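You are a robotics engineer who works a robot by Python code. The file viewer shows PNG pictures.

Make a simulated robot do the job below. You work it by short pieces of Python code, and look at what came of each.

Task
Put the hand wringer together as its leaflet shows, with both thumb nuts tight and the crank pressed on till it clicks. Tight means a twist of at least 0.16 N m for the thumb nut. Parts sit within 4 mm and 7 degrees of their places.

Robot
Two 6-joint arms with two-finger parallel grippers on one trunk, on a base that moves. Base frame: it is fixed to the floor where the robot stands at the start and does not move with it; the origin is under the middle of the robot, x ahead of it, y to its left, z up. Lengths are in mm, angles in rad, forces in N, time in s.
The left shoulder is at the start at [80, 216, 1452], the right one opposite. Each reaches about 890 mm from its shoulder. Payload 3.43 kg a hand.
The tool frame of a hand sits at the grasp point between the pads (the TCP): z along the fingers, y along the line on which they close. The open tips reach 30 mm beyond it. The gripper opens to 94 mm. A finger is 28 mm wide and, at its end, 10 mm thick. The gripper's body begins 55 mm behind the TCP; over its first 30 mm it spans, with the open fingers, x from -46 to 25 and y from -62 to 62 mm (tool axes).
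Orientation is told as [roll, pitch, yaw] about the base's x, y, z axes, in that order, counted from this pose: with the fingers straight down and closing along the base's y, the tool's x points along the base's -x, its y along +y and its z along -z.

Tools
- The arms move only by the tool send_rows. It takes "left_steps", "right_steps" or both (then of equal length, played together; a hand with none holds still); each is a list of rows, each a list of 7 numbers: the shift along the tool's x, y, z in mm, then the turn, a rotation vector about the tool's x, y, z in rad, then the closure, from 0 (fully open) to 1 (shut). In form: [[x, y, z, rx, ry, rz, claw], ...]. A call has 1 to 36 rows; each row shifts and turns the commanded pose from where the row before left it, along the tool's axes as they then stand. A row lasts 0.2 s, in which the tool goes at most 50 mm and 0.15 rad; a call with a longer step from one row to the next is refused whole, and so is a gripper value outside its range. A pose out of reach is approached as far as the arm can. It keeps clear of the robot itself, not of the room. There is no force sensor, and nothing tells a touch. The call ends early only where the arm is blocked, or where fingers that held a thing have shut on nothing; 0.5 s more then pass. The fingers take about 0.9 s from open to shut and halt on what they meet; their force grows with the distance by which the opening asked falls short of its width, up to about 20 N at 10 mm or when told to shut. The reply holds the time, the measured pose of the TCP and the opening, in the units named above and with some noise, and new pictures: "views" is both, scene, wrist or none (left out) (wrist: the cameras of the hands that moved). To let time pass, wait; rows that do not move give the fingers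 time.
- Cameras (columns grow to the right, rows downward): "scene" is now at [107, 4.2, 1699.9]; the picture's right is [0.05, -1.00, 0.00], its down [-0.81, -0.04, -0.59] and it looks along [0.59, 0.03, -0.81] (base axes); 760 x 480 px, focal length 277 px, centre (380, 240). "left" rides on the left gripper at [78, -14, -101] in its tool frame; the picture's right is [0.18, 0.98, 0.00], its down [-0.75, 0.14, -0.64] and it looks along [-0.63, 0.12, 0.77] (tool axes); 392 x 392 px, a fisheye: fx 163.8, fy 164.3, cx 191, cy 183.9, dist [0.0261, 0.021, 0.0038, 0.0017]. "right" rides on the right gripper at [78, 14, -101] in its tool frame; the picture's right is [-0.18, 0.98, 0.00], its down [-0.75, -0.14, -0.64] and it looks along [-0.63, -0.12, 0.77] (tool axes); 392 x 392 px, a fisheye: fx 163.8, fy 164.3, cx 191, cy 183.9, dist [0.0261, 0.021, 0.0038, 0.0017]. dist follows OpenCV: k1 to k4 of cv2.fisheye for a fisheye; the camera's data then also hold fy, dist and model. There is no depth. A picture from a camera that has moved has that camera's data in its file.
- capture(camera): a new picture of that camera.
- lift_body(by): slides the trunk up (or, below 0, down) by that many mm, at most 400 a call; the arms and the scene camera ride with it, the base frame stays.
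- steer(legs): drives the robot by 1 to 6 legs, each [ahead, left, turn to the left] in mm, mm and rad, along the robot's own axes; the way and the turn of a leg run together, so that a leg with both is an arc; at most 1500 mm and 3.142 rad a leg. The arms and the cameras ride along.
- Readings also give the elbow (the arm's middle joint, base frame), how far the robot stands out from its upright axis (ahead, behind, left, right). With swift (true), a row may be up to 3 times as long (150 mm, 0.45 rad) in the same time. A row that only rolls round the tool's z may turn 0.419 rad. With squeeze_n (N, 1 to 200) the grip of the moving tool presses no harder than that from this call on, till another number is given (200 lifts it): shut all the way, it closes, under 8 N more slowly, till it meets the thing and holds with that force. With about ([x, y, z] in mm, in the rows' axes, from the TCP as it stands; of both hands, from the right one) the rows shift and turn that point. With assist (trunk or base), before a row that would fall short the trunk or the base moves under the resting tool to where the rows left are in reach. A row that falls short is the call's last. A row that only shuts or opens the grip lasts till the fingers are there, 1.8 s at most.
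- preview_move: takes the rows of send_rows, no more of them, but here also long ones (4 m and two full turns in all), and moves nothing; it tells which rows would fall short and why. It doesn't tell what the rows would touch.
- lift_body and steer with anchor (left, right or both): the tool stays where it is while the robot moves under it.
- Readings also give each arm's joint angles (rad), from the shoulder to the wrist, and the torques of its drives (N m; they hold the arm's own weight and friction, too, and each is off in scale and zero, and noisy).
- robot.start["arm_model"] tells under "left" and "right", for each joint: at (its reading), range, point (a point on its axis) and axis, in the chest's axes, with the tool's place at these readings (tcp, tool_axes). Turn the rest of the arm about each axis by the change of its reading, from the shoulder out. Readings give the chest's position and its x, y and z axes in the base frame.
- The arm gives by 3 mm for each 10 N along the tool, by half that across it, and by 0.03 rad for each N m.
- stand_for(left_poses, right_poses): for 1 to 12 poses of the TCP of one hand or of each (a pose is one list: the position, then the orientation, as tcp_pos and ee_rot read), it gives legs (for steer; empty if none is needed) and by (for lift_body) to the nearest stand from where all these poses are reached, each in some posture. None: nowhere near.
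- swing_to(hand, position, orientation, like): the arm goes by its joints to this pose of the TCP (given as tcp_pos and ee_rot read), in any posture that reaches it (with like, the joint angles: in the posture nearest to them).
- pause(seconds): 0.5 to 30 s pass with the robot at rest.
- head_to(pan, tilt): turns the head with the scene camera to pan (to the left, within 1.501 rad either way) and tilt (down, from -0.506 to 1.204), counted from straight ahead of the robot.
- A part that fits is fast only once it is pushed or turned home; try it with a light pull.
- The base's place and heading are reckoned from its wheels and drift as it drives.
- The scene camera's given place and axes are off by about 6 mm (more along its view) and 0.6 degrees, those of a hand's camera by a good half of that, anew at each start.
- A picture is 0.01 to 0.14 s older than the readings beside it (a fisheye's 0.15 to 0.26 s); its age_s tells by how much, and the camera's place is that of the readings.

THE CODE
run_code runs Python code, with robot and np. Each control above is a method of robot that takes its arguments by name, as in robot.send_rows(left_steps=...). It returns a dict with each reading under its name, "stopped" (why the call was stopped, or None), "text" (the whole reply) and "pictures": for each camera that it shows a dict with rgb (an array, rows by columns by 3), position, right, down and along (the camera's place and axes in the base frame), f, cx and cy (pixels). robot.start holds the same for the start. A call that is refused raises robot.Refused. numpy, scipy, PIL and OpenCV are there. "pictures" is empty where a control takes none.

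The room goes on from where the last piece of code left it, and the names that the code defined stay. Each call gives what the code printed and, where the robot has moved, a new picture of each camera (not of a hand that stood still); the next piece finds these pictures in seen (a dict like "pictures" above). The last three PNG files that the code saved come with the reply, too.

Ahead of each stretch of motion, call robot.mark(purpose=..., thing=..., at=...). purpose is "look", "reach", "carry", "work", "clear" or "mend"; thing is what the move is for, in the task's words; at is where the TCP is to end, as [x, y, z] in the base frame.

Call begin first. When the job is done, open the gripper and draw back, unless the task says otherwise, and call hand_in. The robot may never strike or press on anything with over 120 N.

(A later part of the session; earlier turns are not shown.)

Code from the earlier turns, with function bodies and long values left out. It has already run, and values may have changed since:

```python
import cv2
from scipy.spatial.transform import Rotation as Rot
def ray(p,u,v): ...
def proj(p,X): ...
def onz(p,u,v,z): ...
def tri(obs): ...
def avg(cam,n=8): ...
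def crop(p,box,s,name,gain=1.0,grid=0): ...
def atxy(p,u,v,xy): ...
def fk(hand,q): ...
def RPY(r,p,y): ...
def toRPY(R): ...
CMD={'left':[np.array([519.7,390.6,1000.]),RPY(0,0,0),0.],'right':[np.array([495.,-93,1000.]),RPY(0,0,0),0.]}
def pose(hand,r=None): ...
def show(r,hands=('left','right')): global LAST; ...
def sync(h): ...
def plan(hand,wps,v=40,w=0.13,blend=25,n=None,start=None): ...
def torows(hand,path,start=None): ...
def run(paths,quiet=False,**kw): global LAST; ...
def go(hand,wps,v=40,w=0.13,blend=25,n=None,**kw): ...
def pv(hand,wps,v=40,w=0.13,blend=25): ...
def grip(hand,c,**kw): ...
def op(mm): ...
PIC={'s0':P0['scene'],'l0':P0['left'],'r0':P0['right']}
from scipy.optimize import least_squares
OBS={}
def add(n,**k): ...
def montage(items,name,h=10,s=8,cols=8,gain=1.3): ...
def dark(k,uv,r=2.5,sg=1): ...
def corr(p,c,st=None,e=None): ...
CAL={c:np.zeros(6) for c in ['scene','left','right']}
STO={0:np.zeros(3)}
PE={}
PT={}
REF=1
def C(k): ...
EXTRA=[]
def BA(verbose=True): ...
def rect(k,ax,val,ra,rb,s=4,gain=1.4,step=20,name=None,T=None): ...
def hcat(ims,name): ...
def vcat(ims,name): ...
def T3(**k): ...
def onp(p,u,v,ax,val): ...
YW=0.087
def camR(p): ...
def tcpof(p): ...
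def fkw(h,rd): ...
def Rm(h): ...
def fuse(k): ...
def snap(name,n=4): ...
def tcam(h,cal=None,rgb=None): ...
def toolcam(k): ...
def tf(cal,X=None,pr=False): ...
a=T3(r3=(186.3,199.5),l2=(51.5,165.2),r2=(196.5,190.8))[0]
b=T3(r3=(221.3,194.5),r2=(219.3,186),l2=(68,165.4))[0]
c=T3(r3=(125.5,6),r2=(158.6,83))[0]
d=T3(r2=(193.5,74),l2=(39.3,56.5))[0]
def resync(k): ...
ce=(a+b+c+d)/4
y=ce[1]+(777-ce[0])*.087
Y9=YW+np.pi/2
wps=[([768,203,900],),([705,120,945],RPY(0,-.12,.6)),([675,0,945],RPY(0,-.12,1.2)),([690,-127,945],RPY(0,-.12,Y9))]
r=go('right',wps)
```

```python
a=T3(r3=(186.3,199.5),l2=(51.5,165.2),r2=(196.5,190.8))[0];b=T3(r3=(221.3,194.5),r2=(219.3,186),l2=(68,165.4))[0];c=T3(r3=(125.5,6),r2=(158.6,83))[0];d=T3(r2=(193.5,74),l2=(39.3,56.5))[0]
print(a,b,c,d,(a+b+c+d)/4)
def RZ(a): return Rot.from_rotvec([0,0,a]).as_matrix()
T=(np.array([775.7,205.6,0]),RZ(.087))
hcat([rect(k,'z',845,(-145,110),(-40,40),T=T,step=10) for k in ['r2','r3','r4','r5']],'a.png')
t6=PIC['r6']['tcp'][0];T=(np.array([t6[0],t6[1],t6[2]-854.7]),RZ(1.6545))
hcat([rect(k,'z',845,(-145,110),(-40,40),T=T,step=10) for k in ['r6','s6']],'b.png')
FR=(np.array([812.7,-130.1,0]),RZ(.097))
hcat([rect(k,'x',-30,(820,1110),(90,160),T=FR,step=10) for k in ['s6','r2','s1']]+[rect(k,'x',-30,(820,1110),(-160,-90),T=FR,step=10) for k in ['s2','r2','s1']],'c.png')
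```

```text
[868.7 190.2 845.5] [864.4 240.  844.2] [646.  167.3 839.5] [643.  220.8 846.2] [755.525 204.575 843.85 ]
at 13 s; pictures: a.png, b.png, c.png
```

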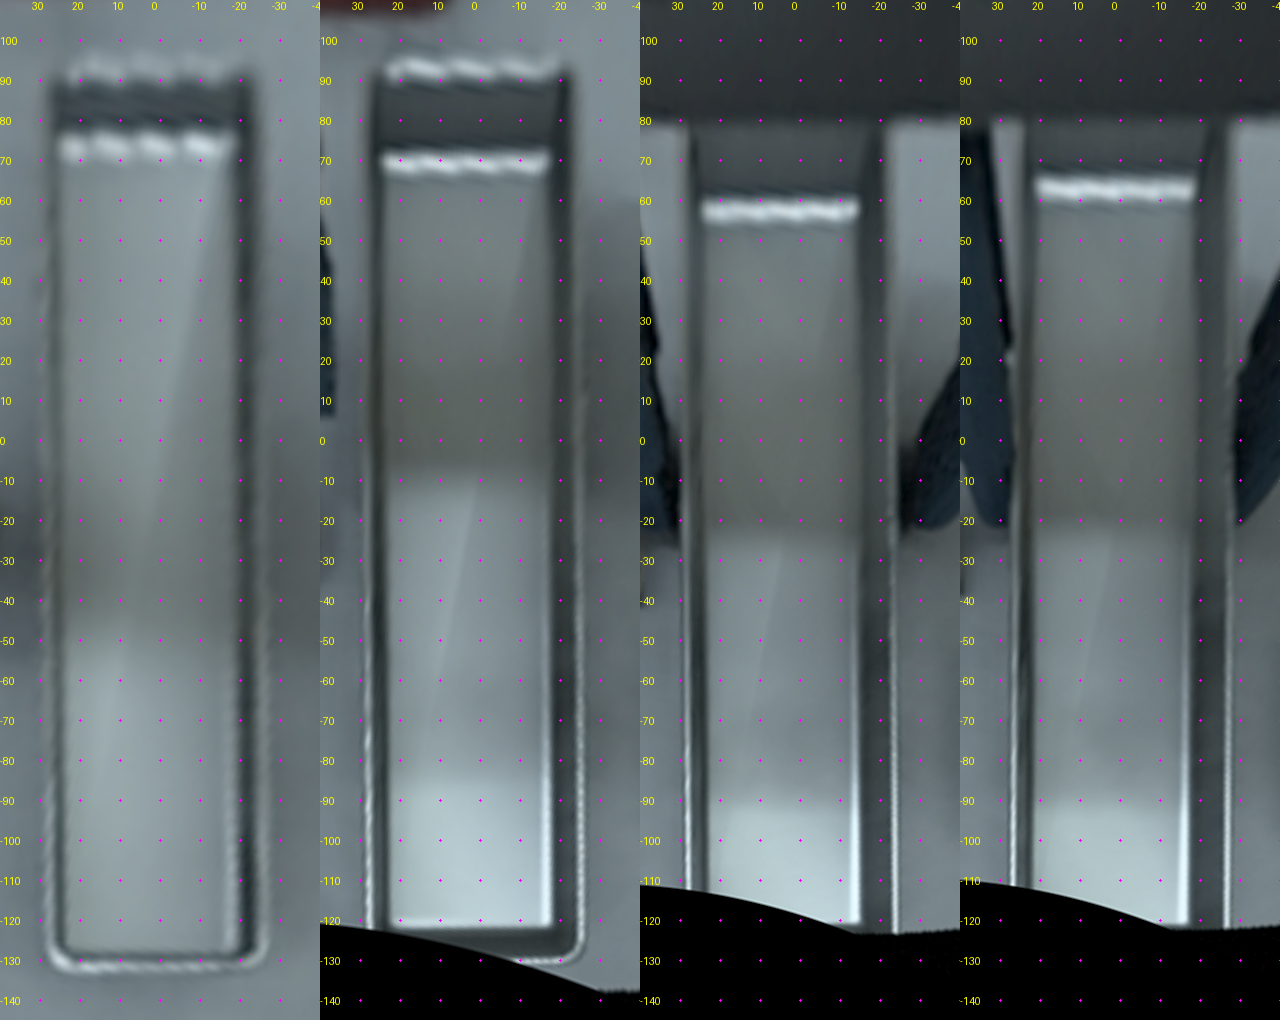

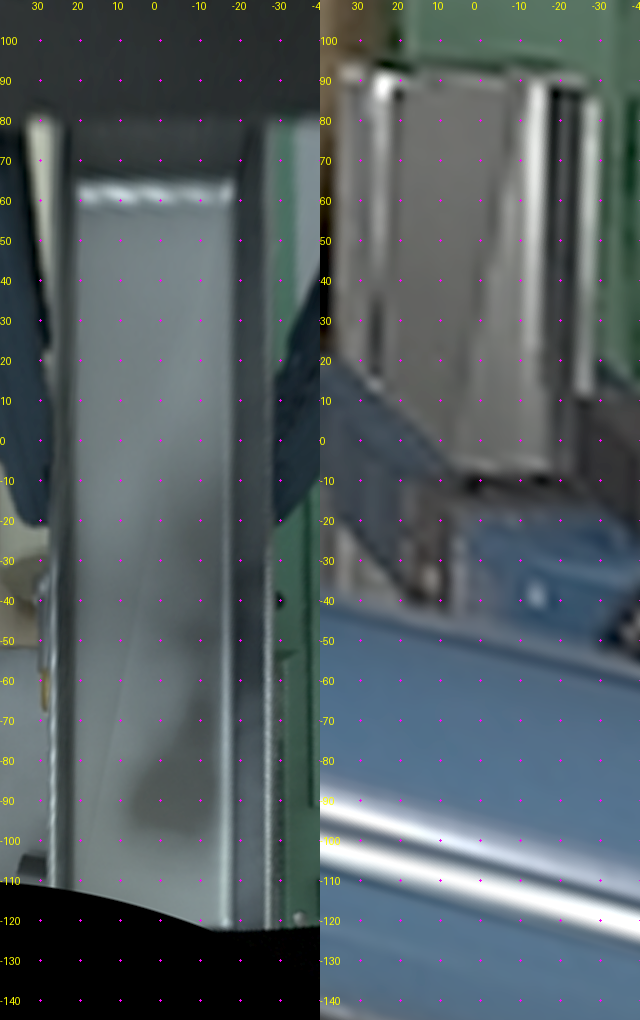

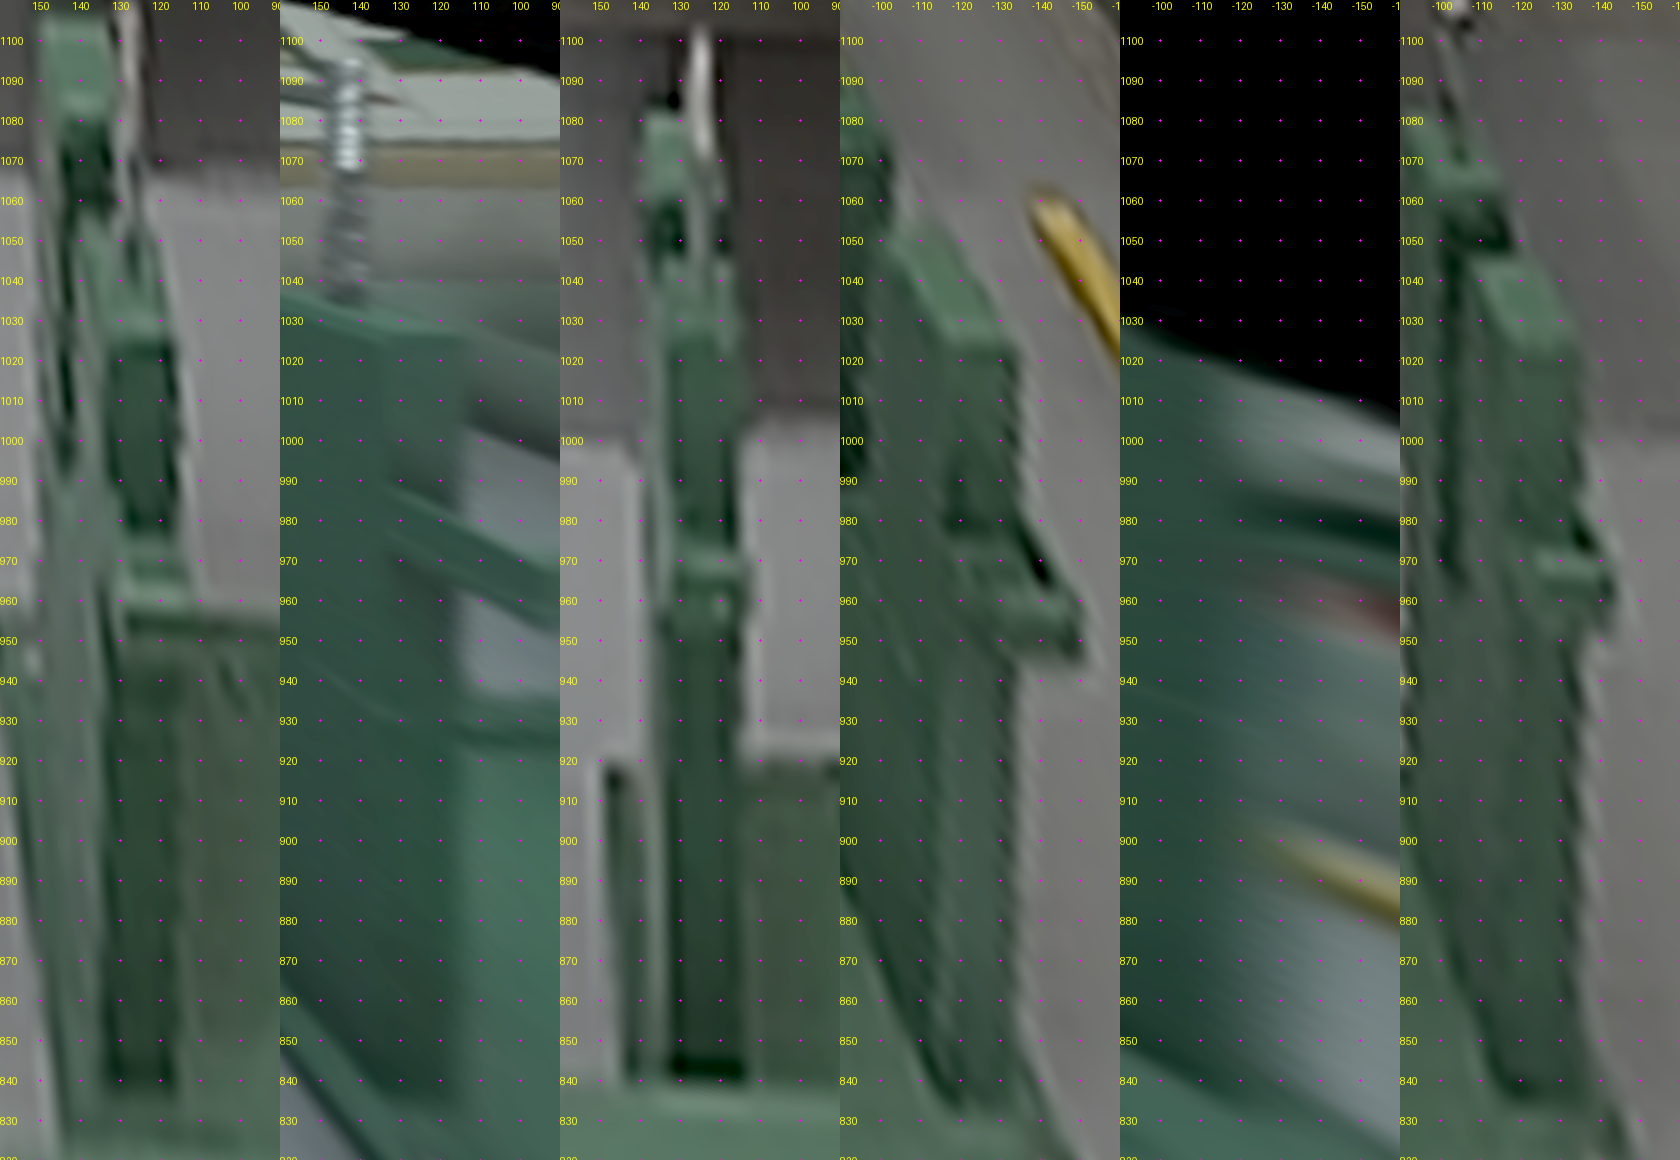

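```python
import time
r=robot.capture(camera='right');print({k:v for k,v in r.items() if k!='pictures'},r['pictures']['right']['age_s'],r['pictures']['right']['position'],PIC['r6']['raw']['position'])
def shift(a,b,box):
    f=lambda x:x[box[1]:box[3],box[0]:box[2]].astype(np.float32).mean(2)
    W=np.eye(2,3,dtype=np.float32);return cv2.findTransformECC(f(a),f(b),W,cv2.MOTION_TRANSLATION)[1][:,2].round(2)
print(shift(PIC['r6']['rgb'],r['pictures']['right']['rgb'],(250,35,295,135)))
time.sleep(1)
r=robot.capture(camera='right');print(r['pictures']['right']['age_s'],r['pictures']['right']['position'])
print(shift(PIC['r6']['rgb'],r['pictures']['right']['rgb'],(250,35,295,135)))
print(shift(PIC['r4']['rgb'],PIC['r5']['rgb'],(285,45,335,90)), proj(C('r4'),PT['fscrew']),proj(C('r5'),PT['fscrew']))
print({k:v.round(4) for k,v in PE.items()})
hcat([crop(PIC[k],(200,20,392,240),3.5,None,1.4,10) for k in ['r4','r5']],'a.png')
```

```text
{'stopped': None, 'text': 'taken', 'taken': ''} 0.219 [ 682.6 -214.6 1035.4] [ 682.6 -214.6 1035.4]
[ 0. -0.]
0.219 [ 682.6 -214.6 1035.4]
[ 0. -0.]
[1.93 0.1 ] [311.91974825  70.20851275] [312.11951209  68.09008834]
{'l0': array([-0.0489,  0.0043,  0.0576,  0.    , -0.0001, -0.0001]), 'l2': array([ 0.117 ,  0.1495, -0.1436,  0.0004, -0.0001,  0.0001]), 'r0': array([ 0.053 ,  0.033 ,  0.0077,  0.    ,  0.    , -0.0001]), 'r1': array([-0.0272, -0.2054, -0.0713, -0.0003,  0.0001, -0.0003]), 'r2': array([ 0.2977,  0.2021, -0.4362,  0.0003, -0.0003,  0.0001]), 's0': array([ 0.007 ,  0.0501,  0.0274,  0.0003, -0.0001,  0.0002]), 's1': array([ 0.0284,  0.1176,  0.0274,  0.0005, -0.0001,  0.0004]), 's2': array([-0.0232, -0.0378, -0.0255, -0.0002,  0.0002, -0.0001]), 'r3': array([-0.4687,  0.1824,  0.8199,  0.0003,  0.0002,  0.    ]), 'r5': array([ 0.1125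, -0.2698, -0.2523, -0.0003, -0.0001,  0.0003]), 'r6': array([-0.0186, -0.0904,  0.0201, -0.0001,  0.    ,  0.0001]), 's6': array([-0.0291, -0.1356, -0.0312, -0.0005,  0.0002, -0.0005])}
at 13 s; pictures: a.png
```

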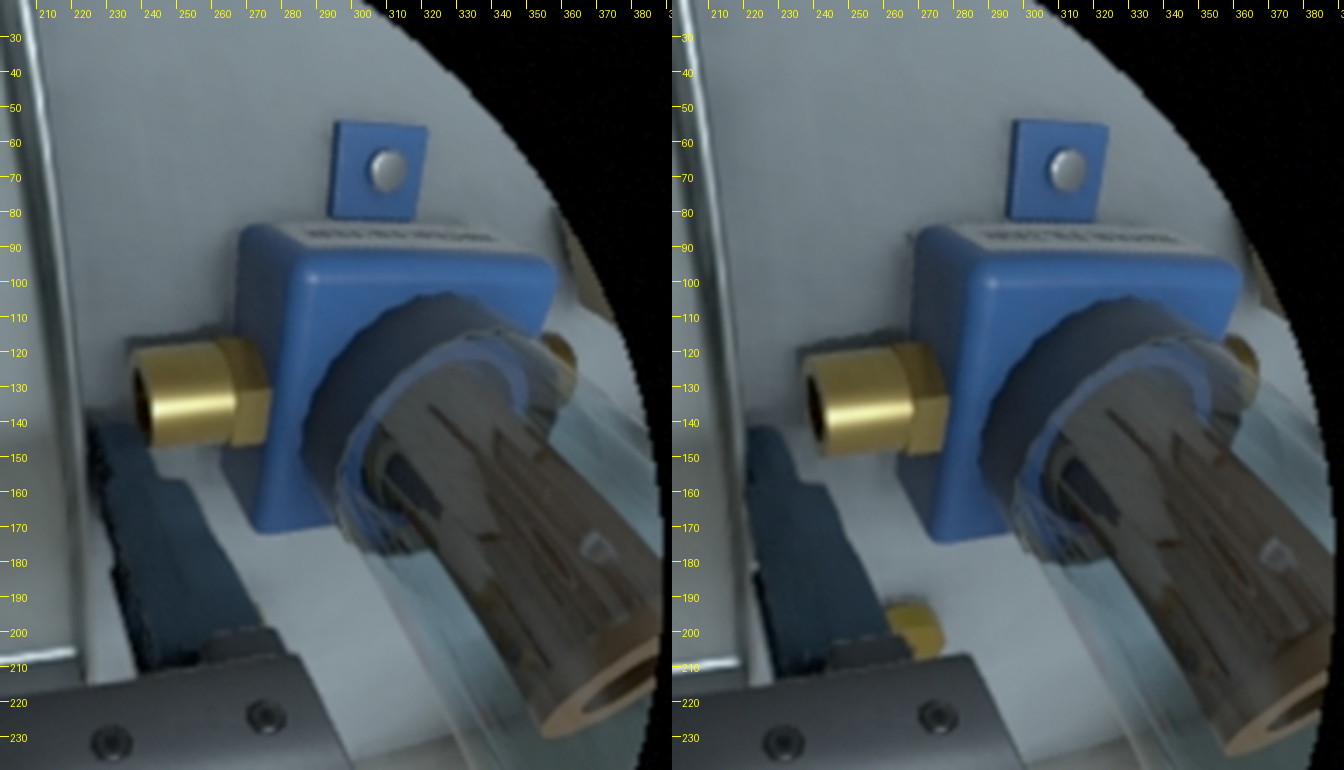

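```python
r=robot.pause(seconds=0.5);show(r)
snap('r7');snap('l7');snap('s7')
print(shift(PIC['r6']['rgb'],PIC['r7']['rgb'],(250,35,295,135)),shift(PIC['l2']['rgb'],PIC['l7']['rgb'],(60,60,150,130)),shift(PIC['s2']['rgb'],PIC['s7']['rgb'],(400,100,560,210)),shift(PIC['s6']['rgb'],PIC['s7']['rgb'],(400,100,560,210)))
def track(n,k0,k1,h=7):
    u,v=OBS[n][k0];U,V=int(round(u)),int(round(v))
    try: d=shift(PIC[k0]['rgb'],PIC[k1]['rgb'],(U-h,V-h,U+h+1,V+h+1));OBS[n][k1]=(u+float(d[0]),v+float(d[1]));print(n,k1,d)
    except Exception as e: print(n,'fail')
for n in OBS:
    if 'l2' in OBS[n]: track(n,'l2','l7')
    if 's6' in OBS[n]: track(n,'s6','s7')
crop(PIC['r7'],(30,0,170,200),6,'a.png',gain=1.8,grid=10)
crop(PIC['r7'],(230,20,310,140),8,'b.png',gain=1.5,grid=10)
```

```text
t 13.0 stopped None chest [213.7, 91.8, 1449.7]
left [730.4, 487.5, 1000.6] [0.001, -0.001, 0.009] open 94.0 | cmd [728.4 487.5 999.7] [ 0.001 -0.001  0.009]
   q [0.379, 0.363, 0.0, 1.574, 0.0, -1.939, -0.379] tq [-0.42, 11.92, -0.89, 5.71, 0.07, -0.12, -0.09]
right [688.9, -125.1, 944.1] [0.0, -0.119, 1.655] open 55.8 | cmd [ 690. -127.  945.] [-0.    -0.12   1.658]
   q [0.079, 0.122, 0.0, 1.73, 0.124, -1.868, -1.688] tq [1.12, 11.79, -1.79, 7.46, 0.16, 0.15, 0.0]
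r7 tcp [ 688.9 -124.9  944.1] [ 0.0003 -0.1197  1.6544] d [0.  0.7 0.2] [ 0.  -0.2 -0. ] [-0.1 -1.  -0.5]
l7 tcp [ 729.7  487.7 1000.1] [0.0002 0.0006 0.0098] d [-0.   0.2  0.4] [ 0.7 -0.2  0.5] [-1.3 -0.1 -1.7]
[-0.19 -0.08] [0.33 0.2 ] [ 0.22 -0.19] [0.03 0.02]
nut1 l7 [0.1  0.04]
nut1 s7 [0.01 0.07]
nut2 l7 [0.3  0.04]
nut2 s7 [ 0.06 -0.02]
fscrew l7 [-0.06  0.02]
ftop l7 [0.17 0.09]
ftop s7 [ 0.02 -0.03]
barL s7 [0.18 0.01]
cart l7 [ 0.13 -0.02]
cart s7 [ 0.06 -0.05]
studL s7 [-0.07 -0.07]
hub l7 [0.1  0.11]
at 13 s; pictures: scene, a.png, b.png
```

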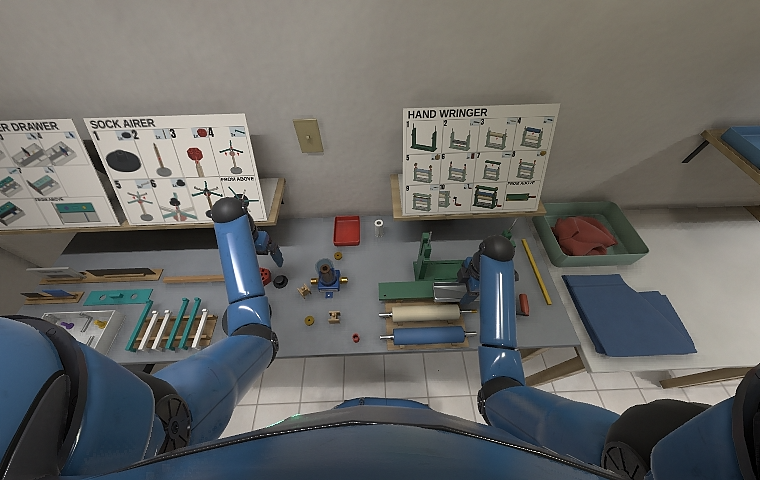

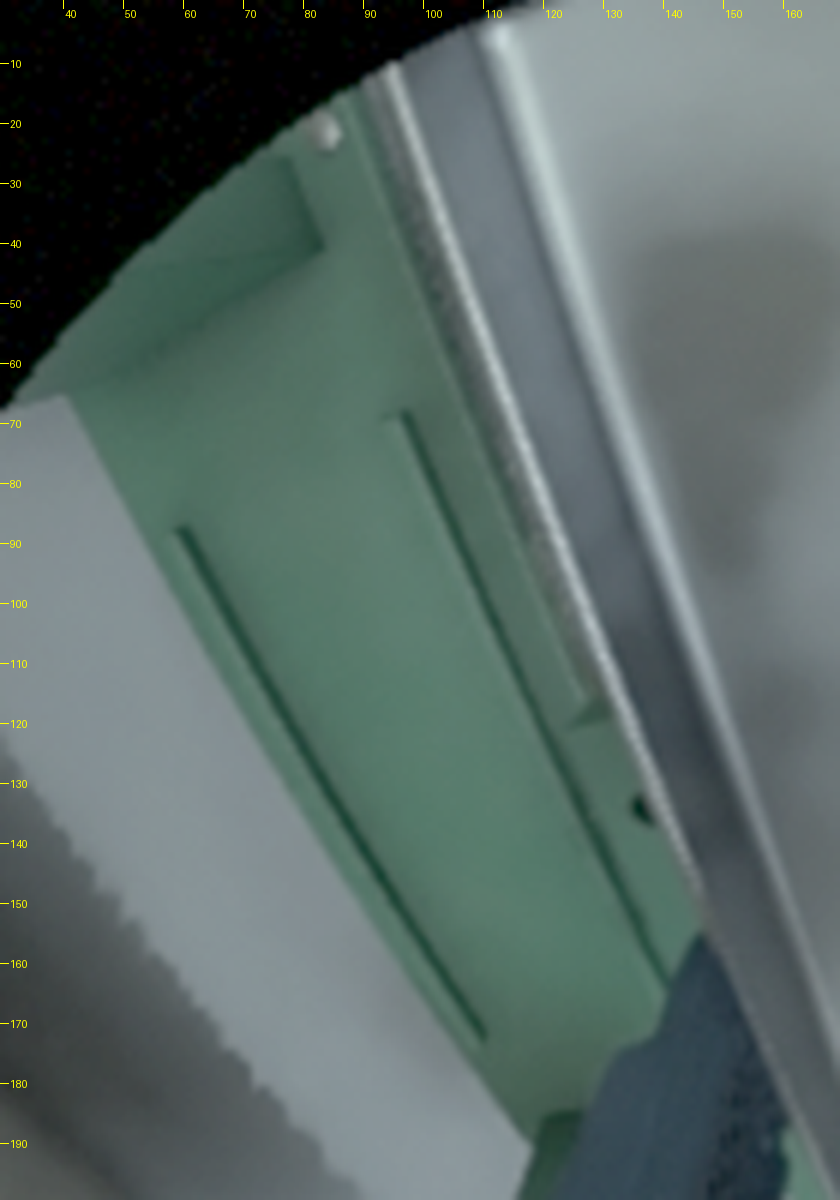

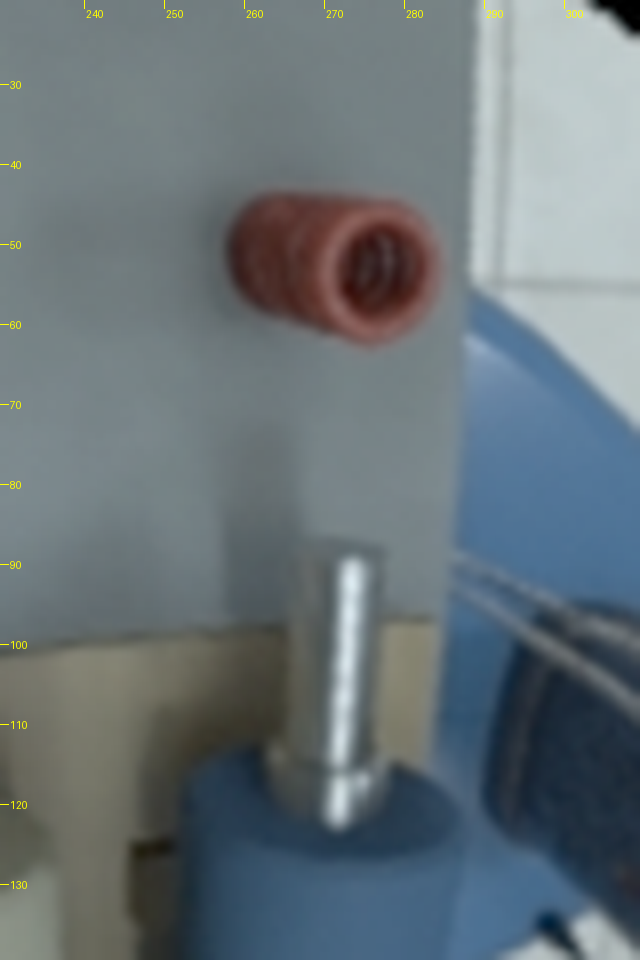

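```python
SG={'r3':[.5,.4,2.5]+[.001]*3,'r1':[.4,2.5,.4]+[.001]*3,'r2':[.8,.6,.8]+[.001]*3,'l2':[.8,.6,.6]+[.001]*3}
def BA(verbose=True):
    names=[n for n in OBS if len(OBS[n])>1];pics=sorted({k for n in names for k in OBS[n]})
    sts=sorted({PIC[k]['stand'] for k in pics}-{REF})
    for n in names:
        if n not in PT: PT[n]=tri([(C(k),*uv) for k,uv in OBS[n].items()])[0]
    x0=np.concatenate([CAL[c] for c in CAL]+[STO.get(s,np.zeros(3)) for s in sts]+[PE.get(k,np.zeros(6)) for k in pics]+[PT[n] for n in names])
    sg=np.concatenate([[4,4,7,.008,.008,.008],[2.2,2.2,3]+[.0045]*3,[2.2,2.2,3]+[.0045]*3]+[[5,5,.01]]*len(sts)+[SG.get(k,[.6 if k[0]=='s' else .4]*3+[.0008]*3) for k in pics])
    idx={k:[i for i,n in enumerate(names) if k in OBS[n]] for k in pics};uvs={k:np.array([OBS[names[i]][k] for i in idx[k]]) for k in pics}
    def un(x):
        cal={c:x[6*i:6*i+6] for i,c in enumerate(CAL)};j=18
        so={s:x[j+3*i:j+3*i+3] for i,s in enumerate(sts)};j+=3*len(sts)
        pe={k:x[j+6*i:j+6*i+6] for i,k in enumerate(pics)};j+=6*len(pics)
        return cal,so,pe,x[j:].reshape(-1,3)
    cache={};c2={}
    def res(x):
        cal,so,pe,X=un(x);o=[x[:len(sg)]/sg]
        for k in pics:
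            p=PIC[k];st=so.get(p['stand']);key=(k,cal[p['cam']].tobytes(),None if st is None else st.tobytes(),pe[k].tobytes());Xk=X[idx[k]];k2=(key,Xk.tobytes())
            if k2 not in c2:
                if key not in cache: cache[key]=corr(p,cal[p['cam']],st,pe[k])
                e=((proj(cache[key],Xk)-uvs[k])/.3).ravel();c2[k2]=np.sign(e)*np.sqrt(8*(np.sqrt(1+e**2/4)-1))
            o.append(c2[k2])
        for f in EXTRA: o.append(f(cal,dict(zip(names,X))))
        return np.concatenate(o)
    s=least_squares(res,x0,x_scale=np.r_[sg,np.ones(3*len(names))],max_nfev=12,ftol=1e-5)
    cal,so,pe,X=un(s.x);CAL.update(cal);STO.update(so);PE.update(pe);PT.update(zip(names,X))
    sd=un(np.sqrt(np.diag(np.linalg.pinv(s.jac.T@s.jac))))
    for c in CAL: print(c,CAL[c][:3].round(1),CAL[c][3:].round(4),'sd',sd[0][c][:3].round(1),sd[0][c][3:].round(4))
    print({a:b.round(4) for a,b in STO.items()},'cost',round(2*s.cost,1),'dof',len(s.fun)-len(x0))
    for i,n in enumerate(names):
        e={k:round(float(np.linalg.norm(proj(C(k),PT[n])-uv)),1) for k,uv in OBS[n].items()}
        if verbose is True or n in verbose or max(e.values())>1.1: print(n,PT[n].round(1),'F',toF(PT[n]).round(1),sd[3][i].round(1),{k:v for k,v in e.items() if v>.6})
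def F(x,y,z): return FR[0]+FR[1]@np.array([x,y,z],float)
def toF(X): return FR[1].T@(np.array(X)-FR[0])
add('RinF',r6=(83.7,40.8));add('spr2',r6=(276.5,53.5))
BA()
def go(hand,wps,v=40,w=0.13,blend=25,n=None,hold=1,**kw):
    path=plan(hand,wps,v,w,blend,n);return run({hand:path+[path[-1]]*hold},**kw)
T=(np.array([775.7,205.6,0]),RZ(.087))
hcat([rect(k,'z',846,(-145,110),(-40,40),T=T,step=10) for k in ['r2','r3','r5','l7']],'a.png')
rect('r7','z',833,(-60,60),(-150,150),T=FR,step=10,s=5,gain=1.8,name='b.png');
```

```text
scene [ 0.4  3.2 -5.2] [-0.0133 -0.0066  0.0117] sd [2.7 2.4 2.1] [0.0025 0.0027 0.0017]
left [1.1 2.9 0.5] [-0.0009  0.0039  0.0075] sd [0.3 1.2 1.3] [0.0021 0.0019 0.0012]
right [ 1.7 -0.7  0.3] [-0.0063  0.0059 -0.0007] sd [0.3 1.2 1.3] [0.002  0.0015 0.0011]
{0: array([4.0264, 0.6036, 0.0018])} cost 90.8 dof 153
nut1 [604.3 351.8 838.4] F [-160.7  499.9  838.4] [0.8 0.4 1.7] {}
nut2 [851.5 295.5 838.2] F [ 79.9 419.9 838.2] [1.1 0.5 2. ] {}
fscrew [697.7 305.6 827.6] F [-72.3 444.8 827.6] [0.8 0.4 1.7] {'l0': 1.1}
ftop [745.1 310.  926. ] F [-24.6 444.6 926. ] [0.8 0.4 1.7] {}
barL [685.2 112.9 871.9] F [-103.4  254.2  871.9] [0.7 0.5 1.8] {}
barR [ 745.8 -131.6  872.2] F [-66.7   5.  872.2] [0.6 0.8 1.8] {}
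cart [966.6 150.2 894.5] F [180.3 264.1 894.5] [1.3 0.7 2. ] {}
spr1 [556.  196.1 855. ] F [-223.9  349.5  855. ] [0.8 0.5 1.8] {}
studL [ 780.6   -8.4 1092.5] F [ -20.1  124.3 1092.5] [0.9 0.8 1.8] {}
hub [747.5 551.6 852.7] F [  1.2 684.8 852.7] [1.1 0.8 2.1] {'r2': 0.7}
scrFL [760.9   0.7 833.1] F [-38.9 135.2 833.1] [1.3 2.7 2.9] {}
baseBL [842.1  13.4 831.6] F [ 43.2 140.  831.6] [1.1 1.1 2.1] {}
scrFR [ 785.3 -267.1  834. ] F [ -40.5 -133.7  834. ] [4.3 2.4 8.3] {}
RinF [ 794.  -247.7  831.8] F [ -30.  -115.3  831.8] [1.  0.9 2.2] {}
LoutF [770.5  -1.1 833. ] F [-29.5 132.5 833. ] [0.8 1.1 1.9] {}
LoutB [828.1   6.  832.6] F [ 28.5 133.9 832.6] [3.  4.2 3.2] {}
spr2 [ 588.6 -207.8  855.3] F [-230.6  -55.6  855.3] [0.7 0.9 1.9] {}
at 13 s; pictures: a.png, b.png
```

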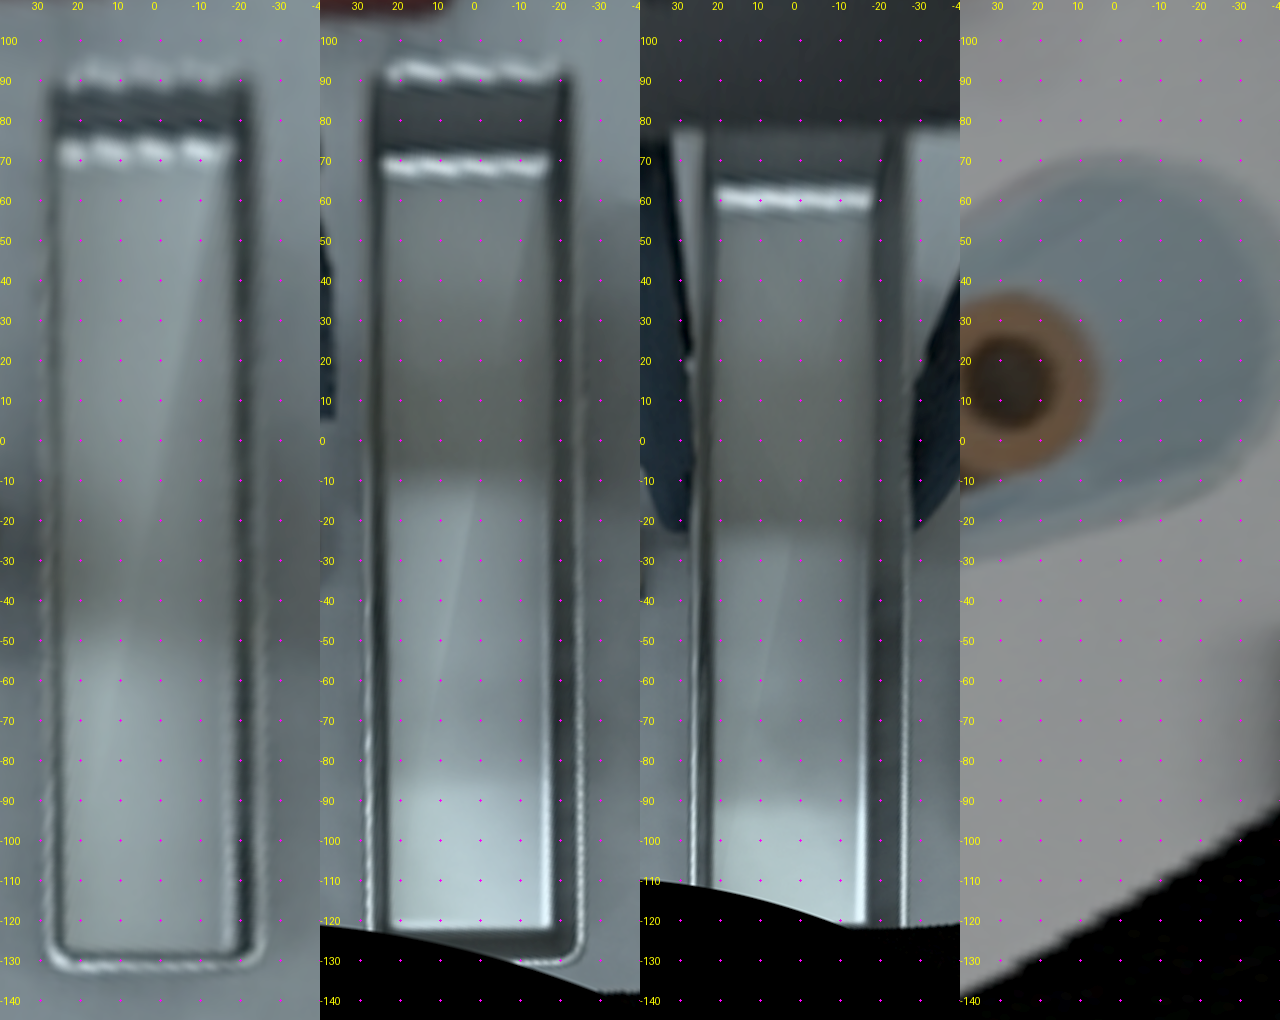

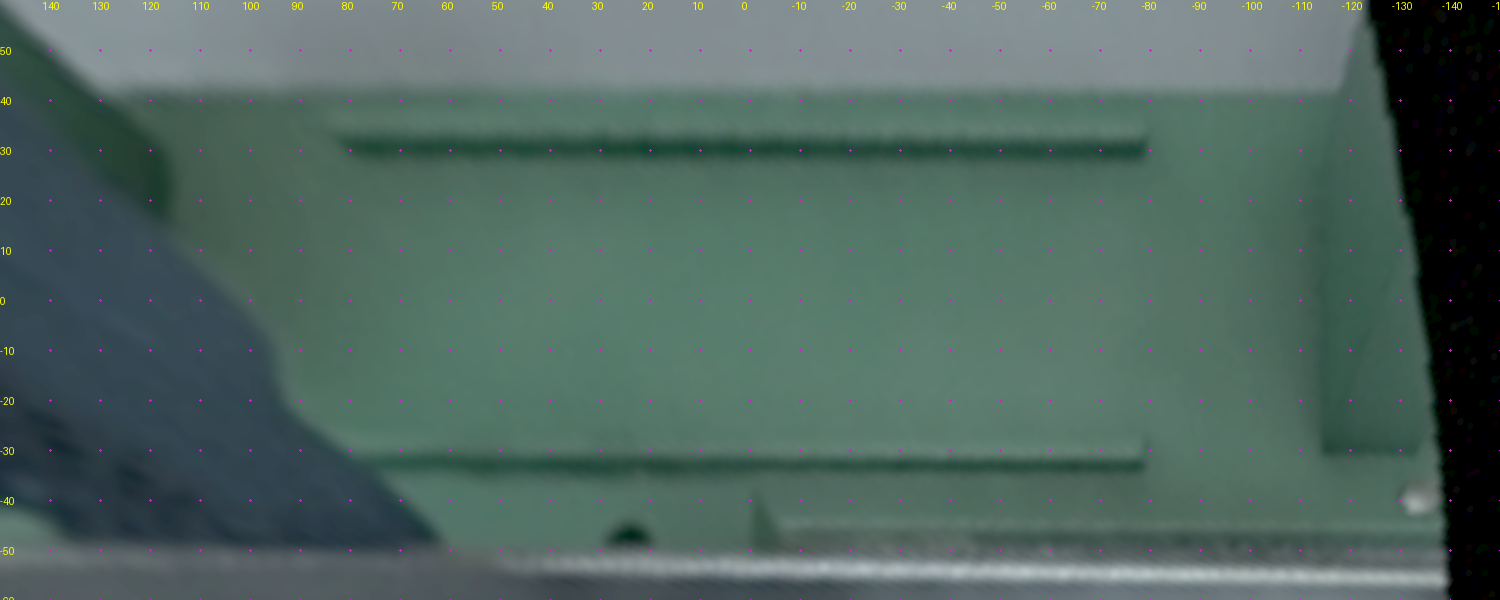

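```python
FR=(F(-.5,.3,0),FR[1]);YF=.097;Y9=YF+np.pi/2
resync('r7')
robot.mark(purpose='carry',thing='drip tray',at=[float(x) for x in F(0,19.7,864)])
r=go('right',[(F(-75,19.7,928),RPY(0,-.12,Y9)),(F(-12,19.7,922),),(F(0,19.7,900),),(F(0,19.7,876),)],v=22,blend=10)
snap('r8');snap('s8');print(toF(PIC['r8']['tcp'][0]))
crop(PIC['r8'],(0,0,392,260),3.5,'a.png',gain=1.6,grid=10)
crop(PIC['s8'],(380,210,540,330),7,'b.png',gain=1.3,grid=10)
```

```text
t 15.3 stopped None chest [213.7, 91.9, 1449.8]
right [809.0, -113.6, 874.9] [-0.002, -0.122, 1.674] open 55.8 | cmd [ 810.3 -110.2  876. ] [-0.    -0.12   1.668]
   q [0.038, 0.487, 0.0, 0.981, 0.122, -1.484, -1.712] tq [0.71, 18.86, -1.93, 7.02, 0.14, 0.22, 0.0]
r8 tcp [ 808.1 -112.5  874.8] [-0.0013 -0.1224  1.6731] d [-0.5  1.   0.2] [ 0.9 -1.1  0.1] [-0.8  0.2 -0.7]
[ -2.39805442  17.67741996 874.77800151]
at 15 s; pictures: scene, right, a.png, b.png
```

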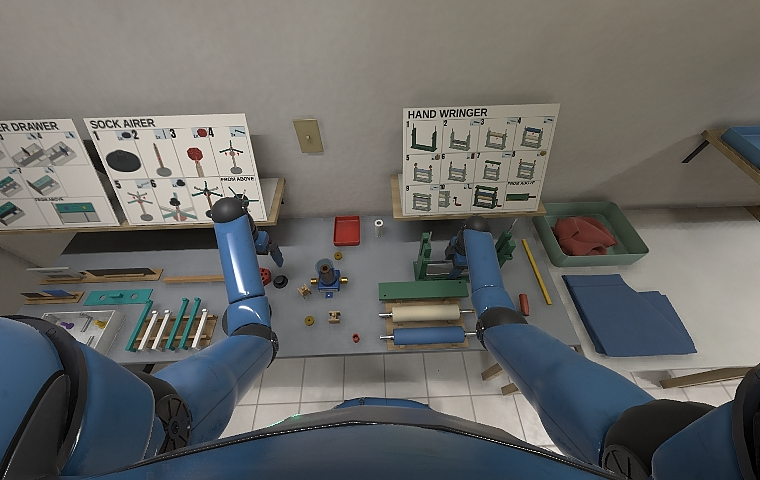

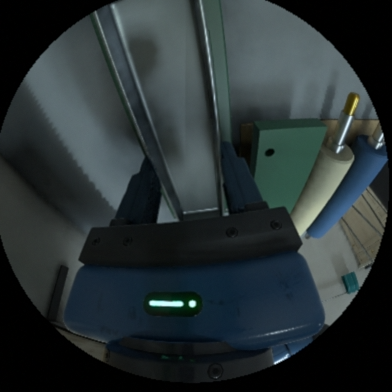

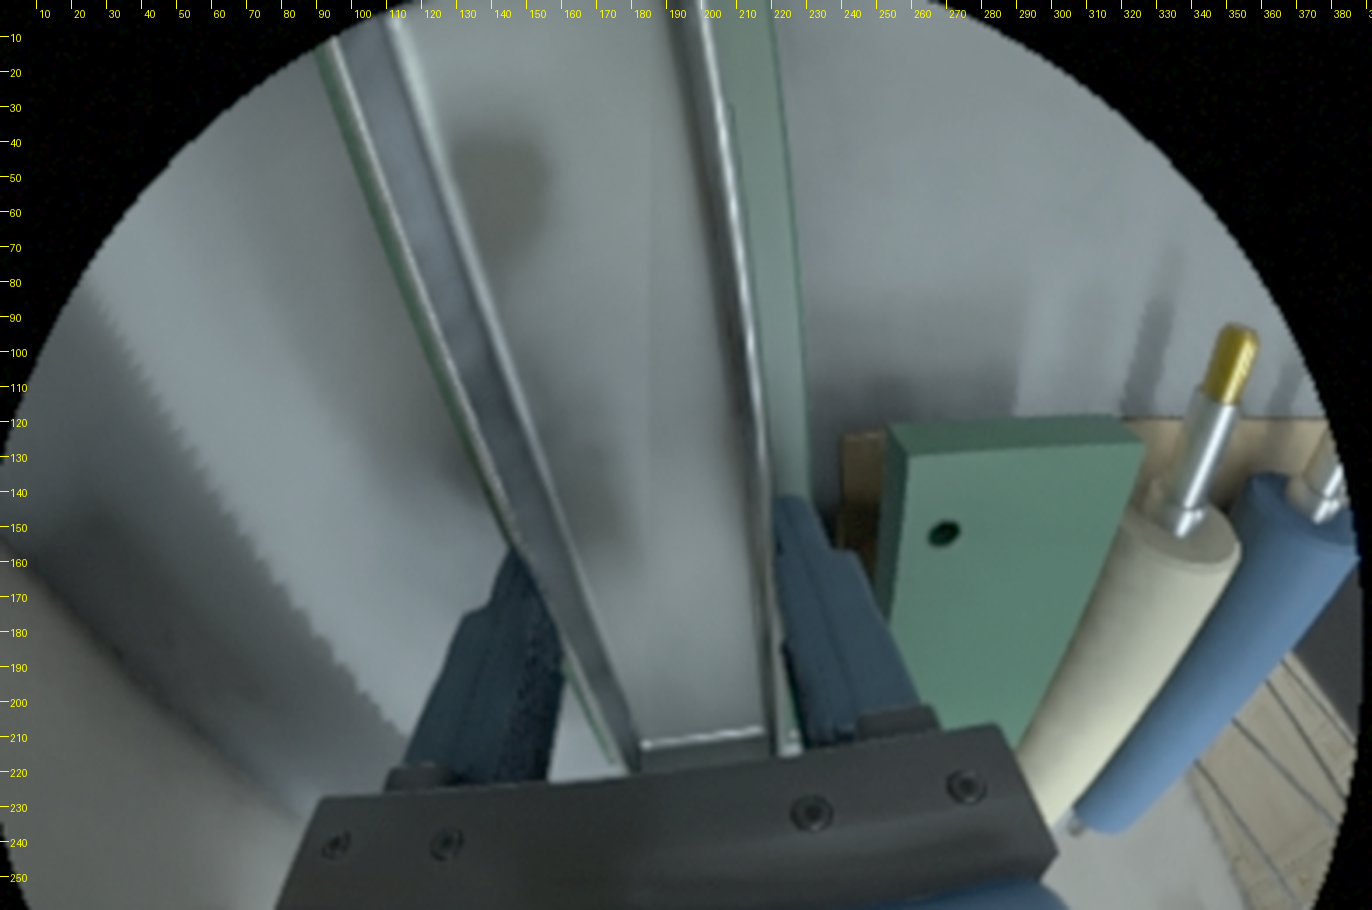

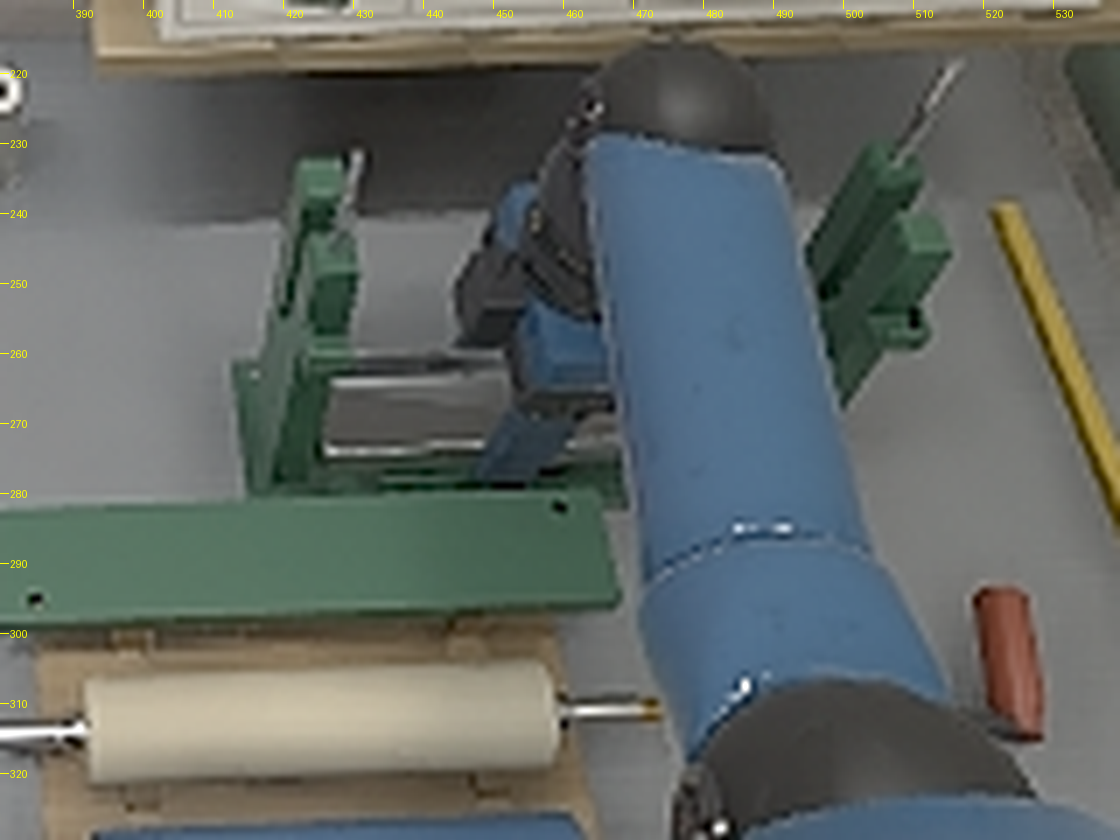

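```python
add('barR',r8=(269.2,151.9),s8=dark('s8',(459.5,282),2));add('barL',s8=dark('s8',(384.6,295),2))
print(proj(C('r8'),PT['barR']))
vcat([rect('r8','z',833,(-60,60),(-150,150),T=FR,step=10,s=5,gain=1.8),rect('r8','z',865.5,(-60,60),(-150,150),T=FR,step=10,s=5,gain=1.8)],'b.png')
crop(PIC['r8'],(310,80,392,180),10,'a.png',gain=1.6,grid=10)
```

```text
[269.04014271 152.70675426]
at 15 s; pictures: b.png, a.png
```

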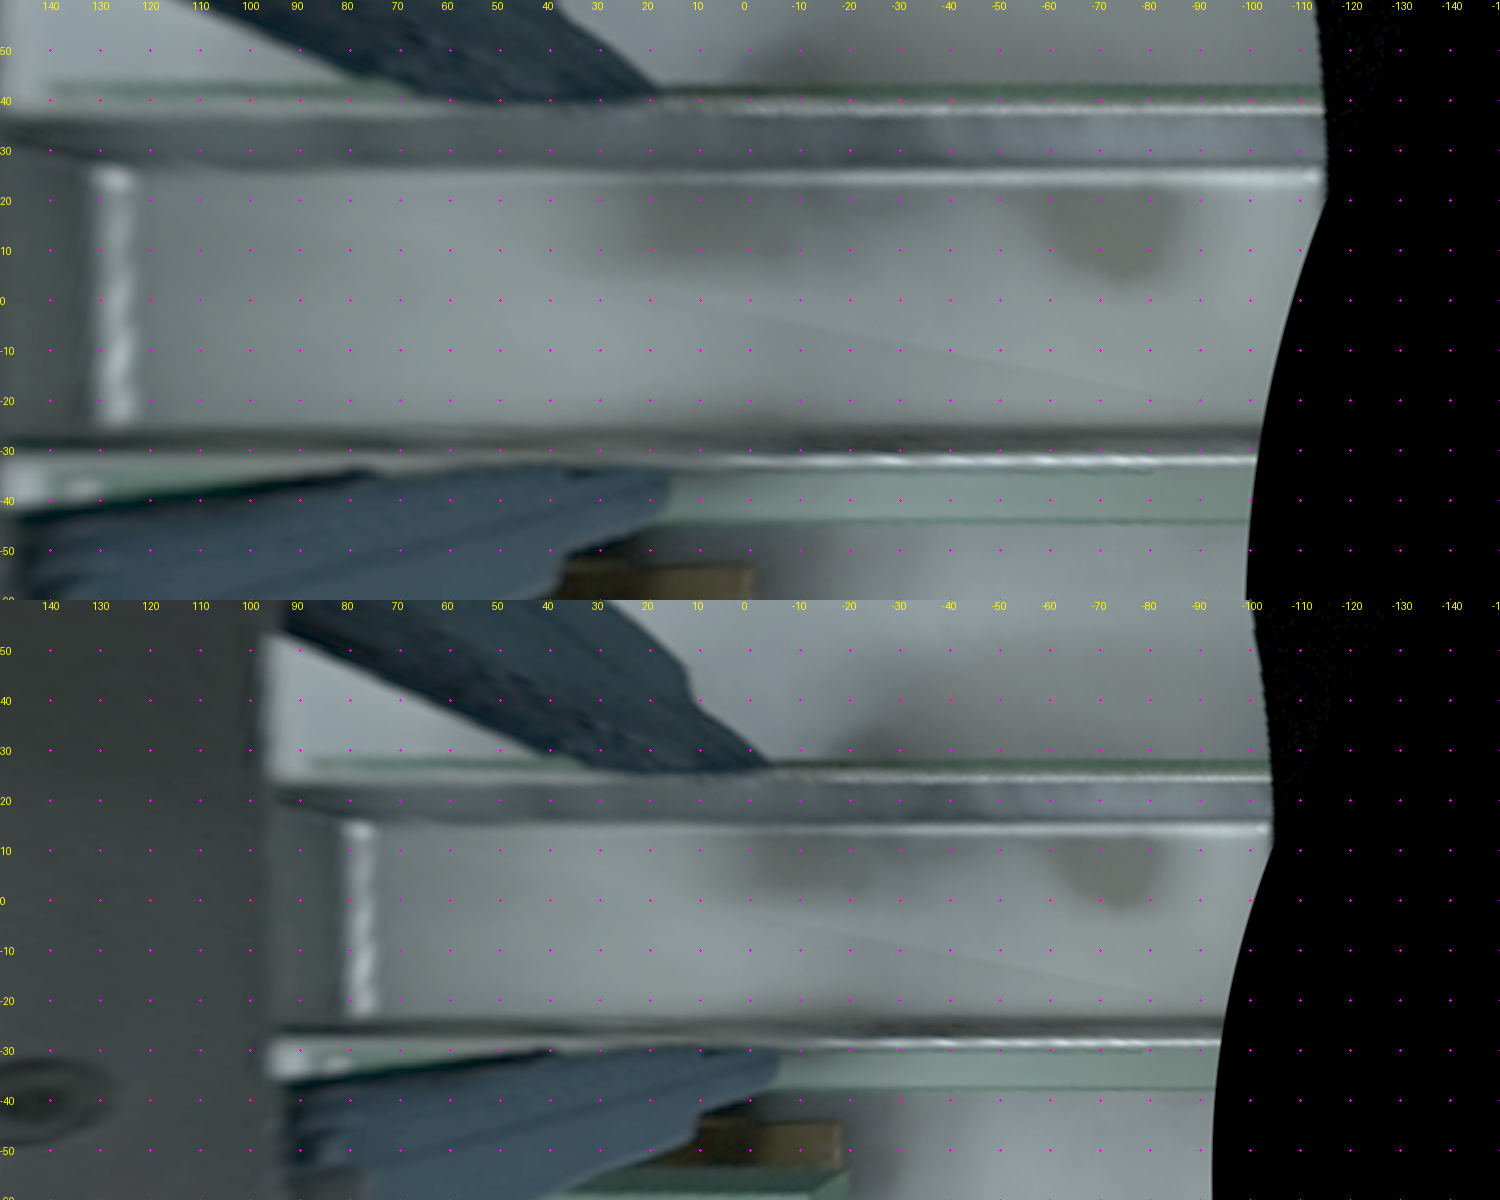

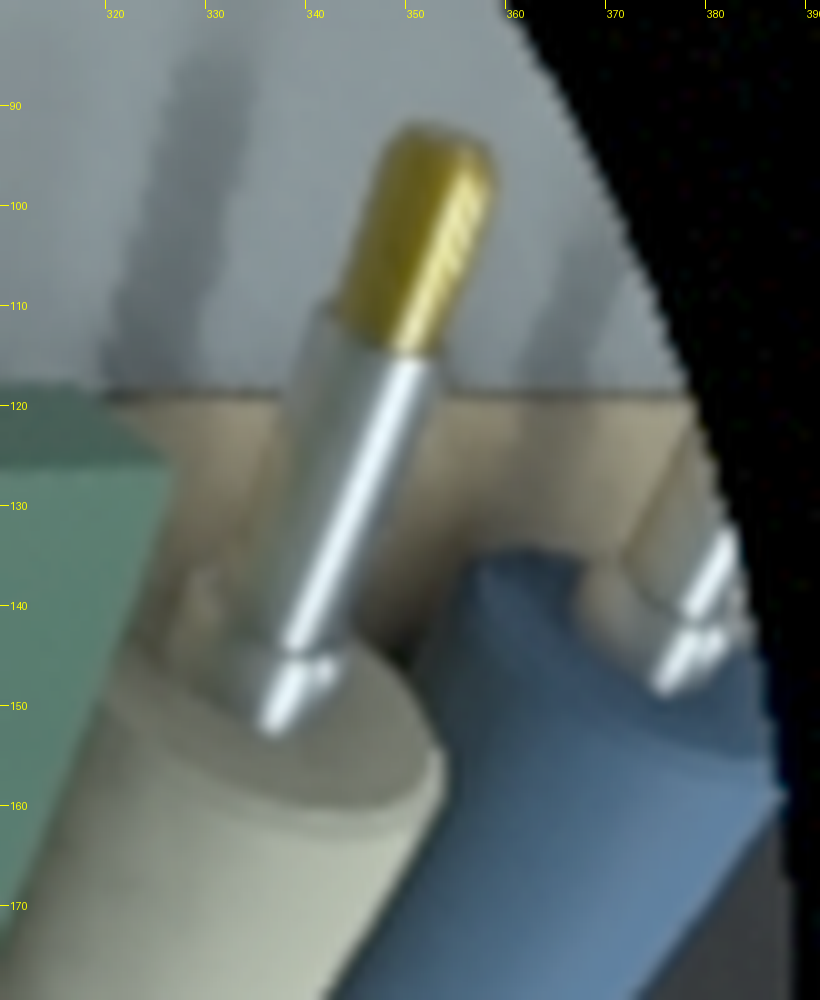

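```python
resync('r8')
r=go('right',[(F(-.5,19.3,871),RPY(0,-.121,Y9)),(F(-.5,19.3,863),)],v=6,blend=2)
robot.mark(purpose='clear',thing='drip tray',at=[float(x) for x in F(0,19.7,864)])
r=grip('right',op(72));snap('r9');print(toF(PIC['r9']['tcp'][0]))
rect('r9','z',855,(-60,60),(-150,150),T=FR,step=10,s=5,gain=1.8,name='a.png')
print('cream L end',T3(r2=(129.3,79.8),s0=(355.5,257),s8=(378.7,314.4)),'R brass start',T3(r8=(347.2,112.5),s1=(436.3,253.7),s2=(470.8,310.8)))
print('blue R end',T3(r7=(272.3,87.5),s1=(439.5,270.5),s2=(476,333)),'L',T3(r2=(112.8,35.8),s0=(355.5,274),s8=(378.8,336.7)))
vcat([rect(k,'z',857,(-270,-120),(-70,290),T=FR,step=10,s=4) for k in ['r2','r8']],'b.png')
vcat([rect(k,'z',857,(-270,-120),(-70,290),T=FR,step=10,s=4) for k in ['r0','s7']],'c.png')
```

```text
t 16.4 stopped None chest [212.0, 93.4, 1451.1]
right [810.9, -110.2, 869.7] [0.001, -0.118, 1.66] open 55.8 | cmd [ 809.8 -110.7  863. ] [ 0.    -0.121  1.668]
   q [0.035, 0.508, 0.0, 0.922, 0.122, -1.445, -1.702] tq [1.66, 14.71, -2.08, 5.18, -0.31, 0.72, -0.03]
t 17.5 stopped None chest [213.9, 92.0, 1451.9]
right [814.9, -109.5, 869.0] [-0.006, -0.117, 1.664] open 69.9 | cmd [ 809.8 -110.7  863. ] [ 0.    -0.121  1.668]
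   q [0.031, 0.517, 0.0, 0.909, 0.119, -1.436, -1.7] tq [1.67, 9.33, -1.96, 2.84, -0.2, -0.9, 0.02]
r9 tcp [ 815.1 -108.9  869. ] [-0.0047 -0.1176  1.6638] d [ 0.3  1.  -0.3] [-0.2 -0.6 -0. ] [-0.3 -0.8  0.7]
[  4.96004778  20.6161839  869.03450607]
cream L end (array([628.8, 129.3, 852.2]), [0.7, 0.3, 0.3]) R brass start (array([ 656.6, -162.3,  850.3]), [1.0, 0.3, 0.8])
blue R end (array([ 586.6, -168.8,  851.3]), [0.5, 0.1, 0.5]) L (array([559.9, 123.5, 851.7]), [0.6, 0.9, 1.4])
at 17 s; pictures: scene, right, a.png, b.png, c.png
```

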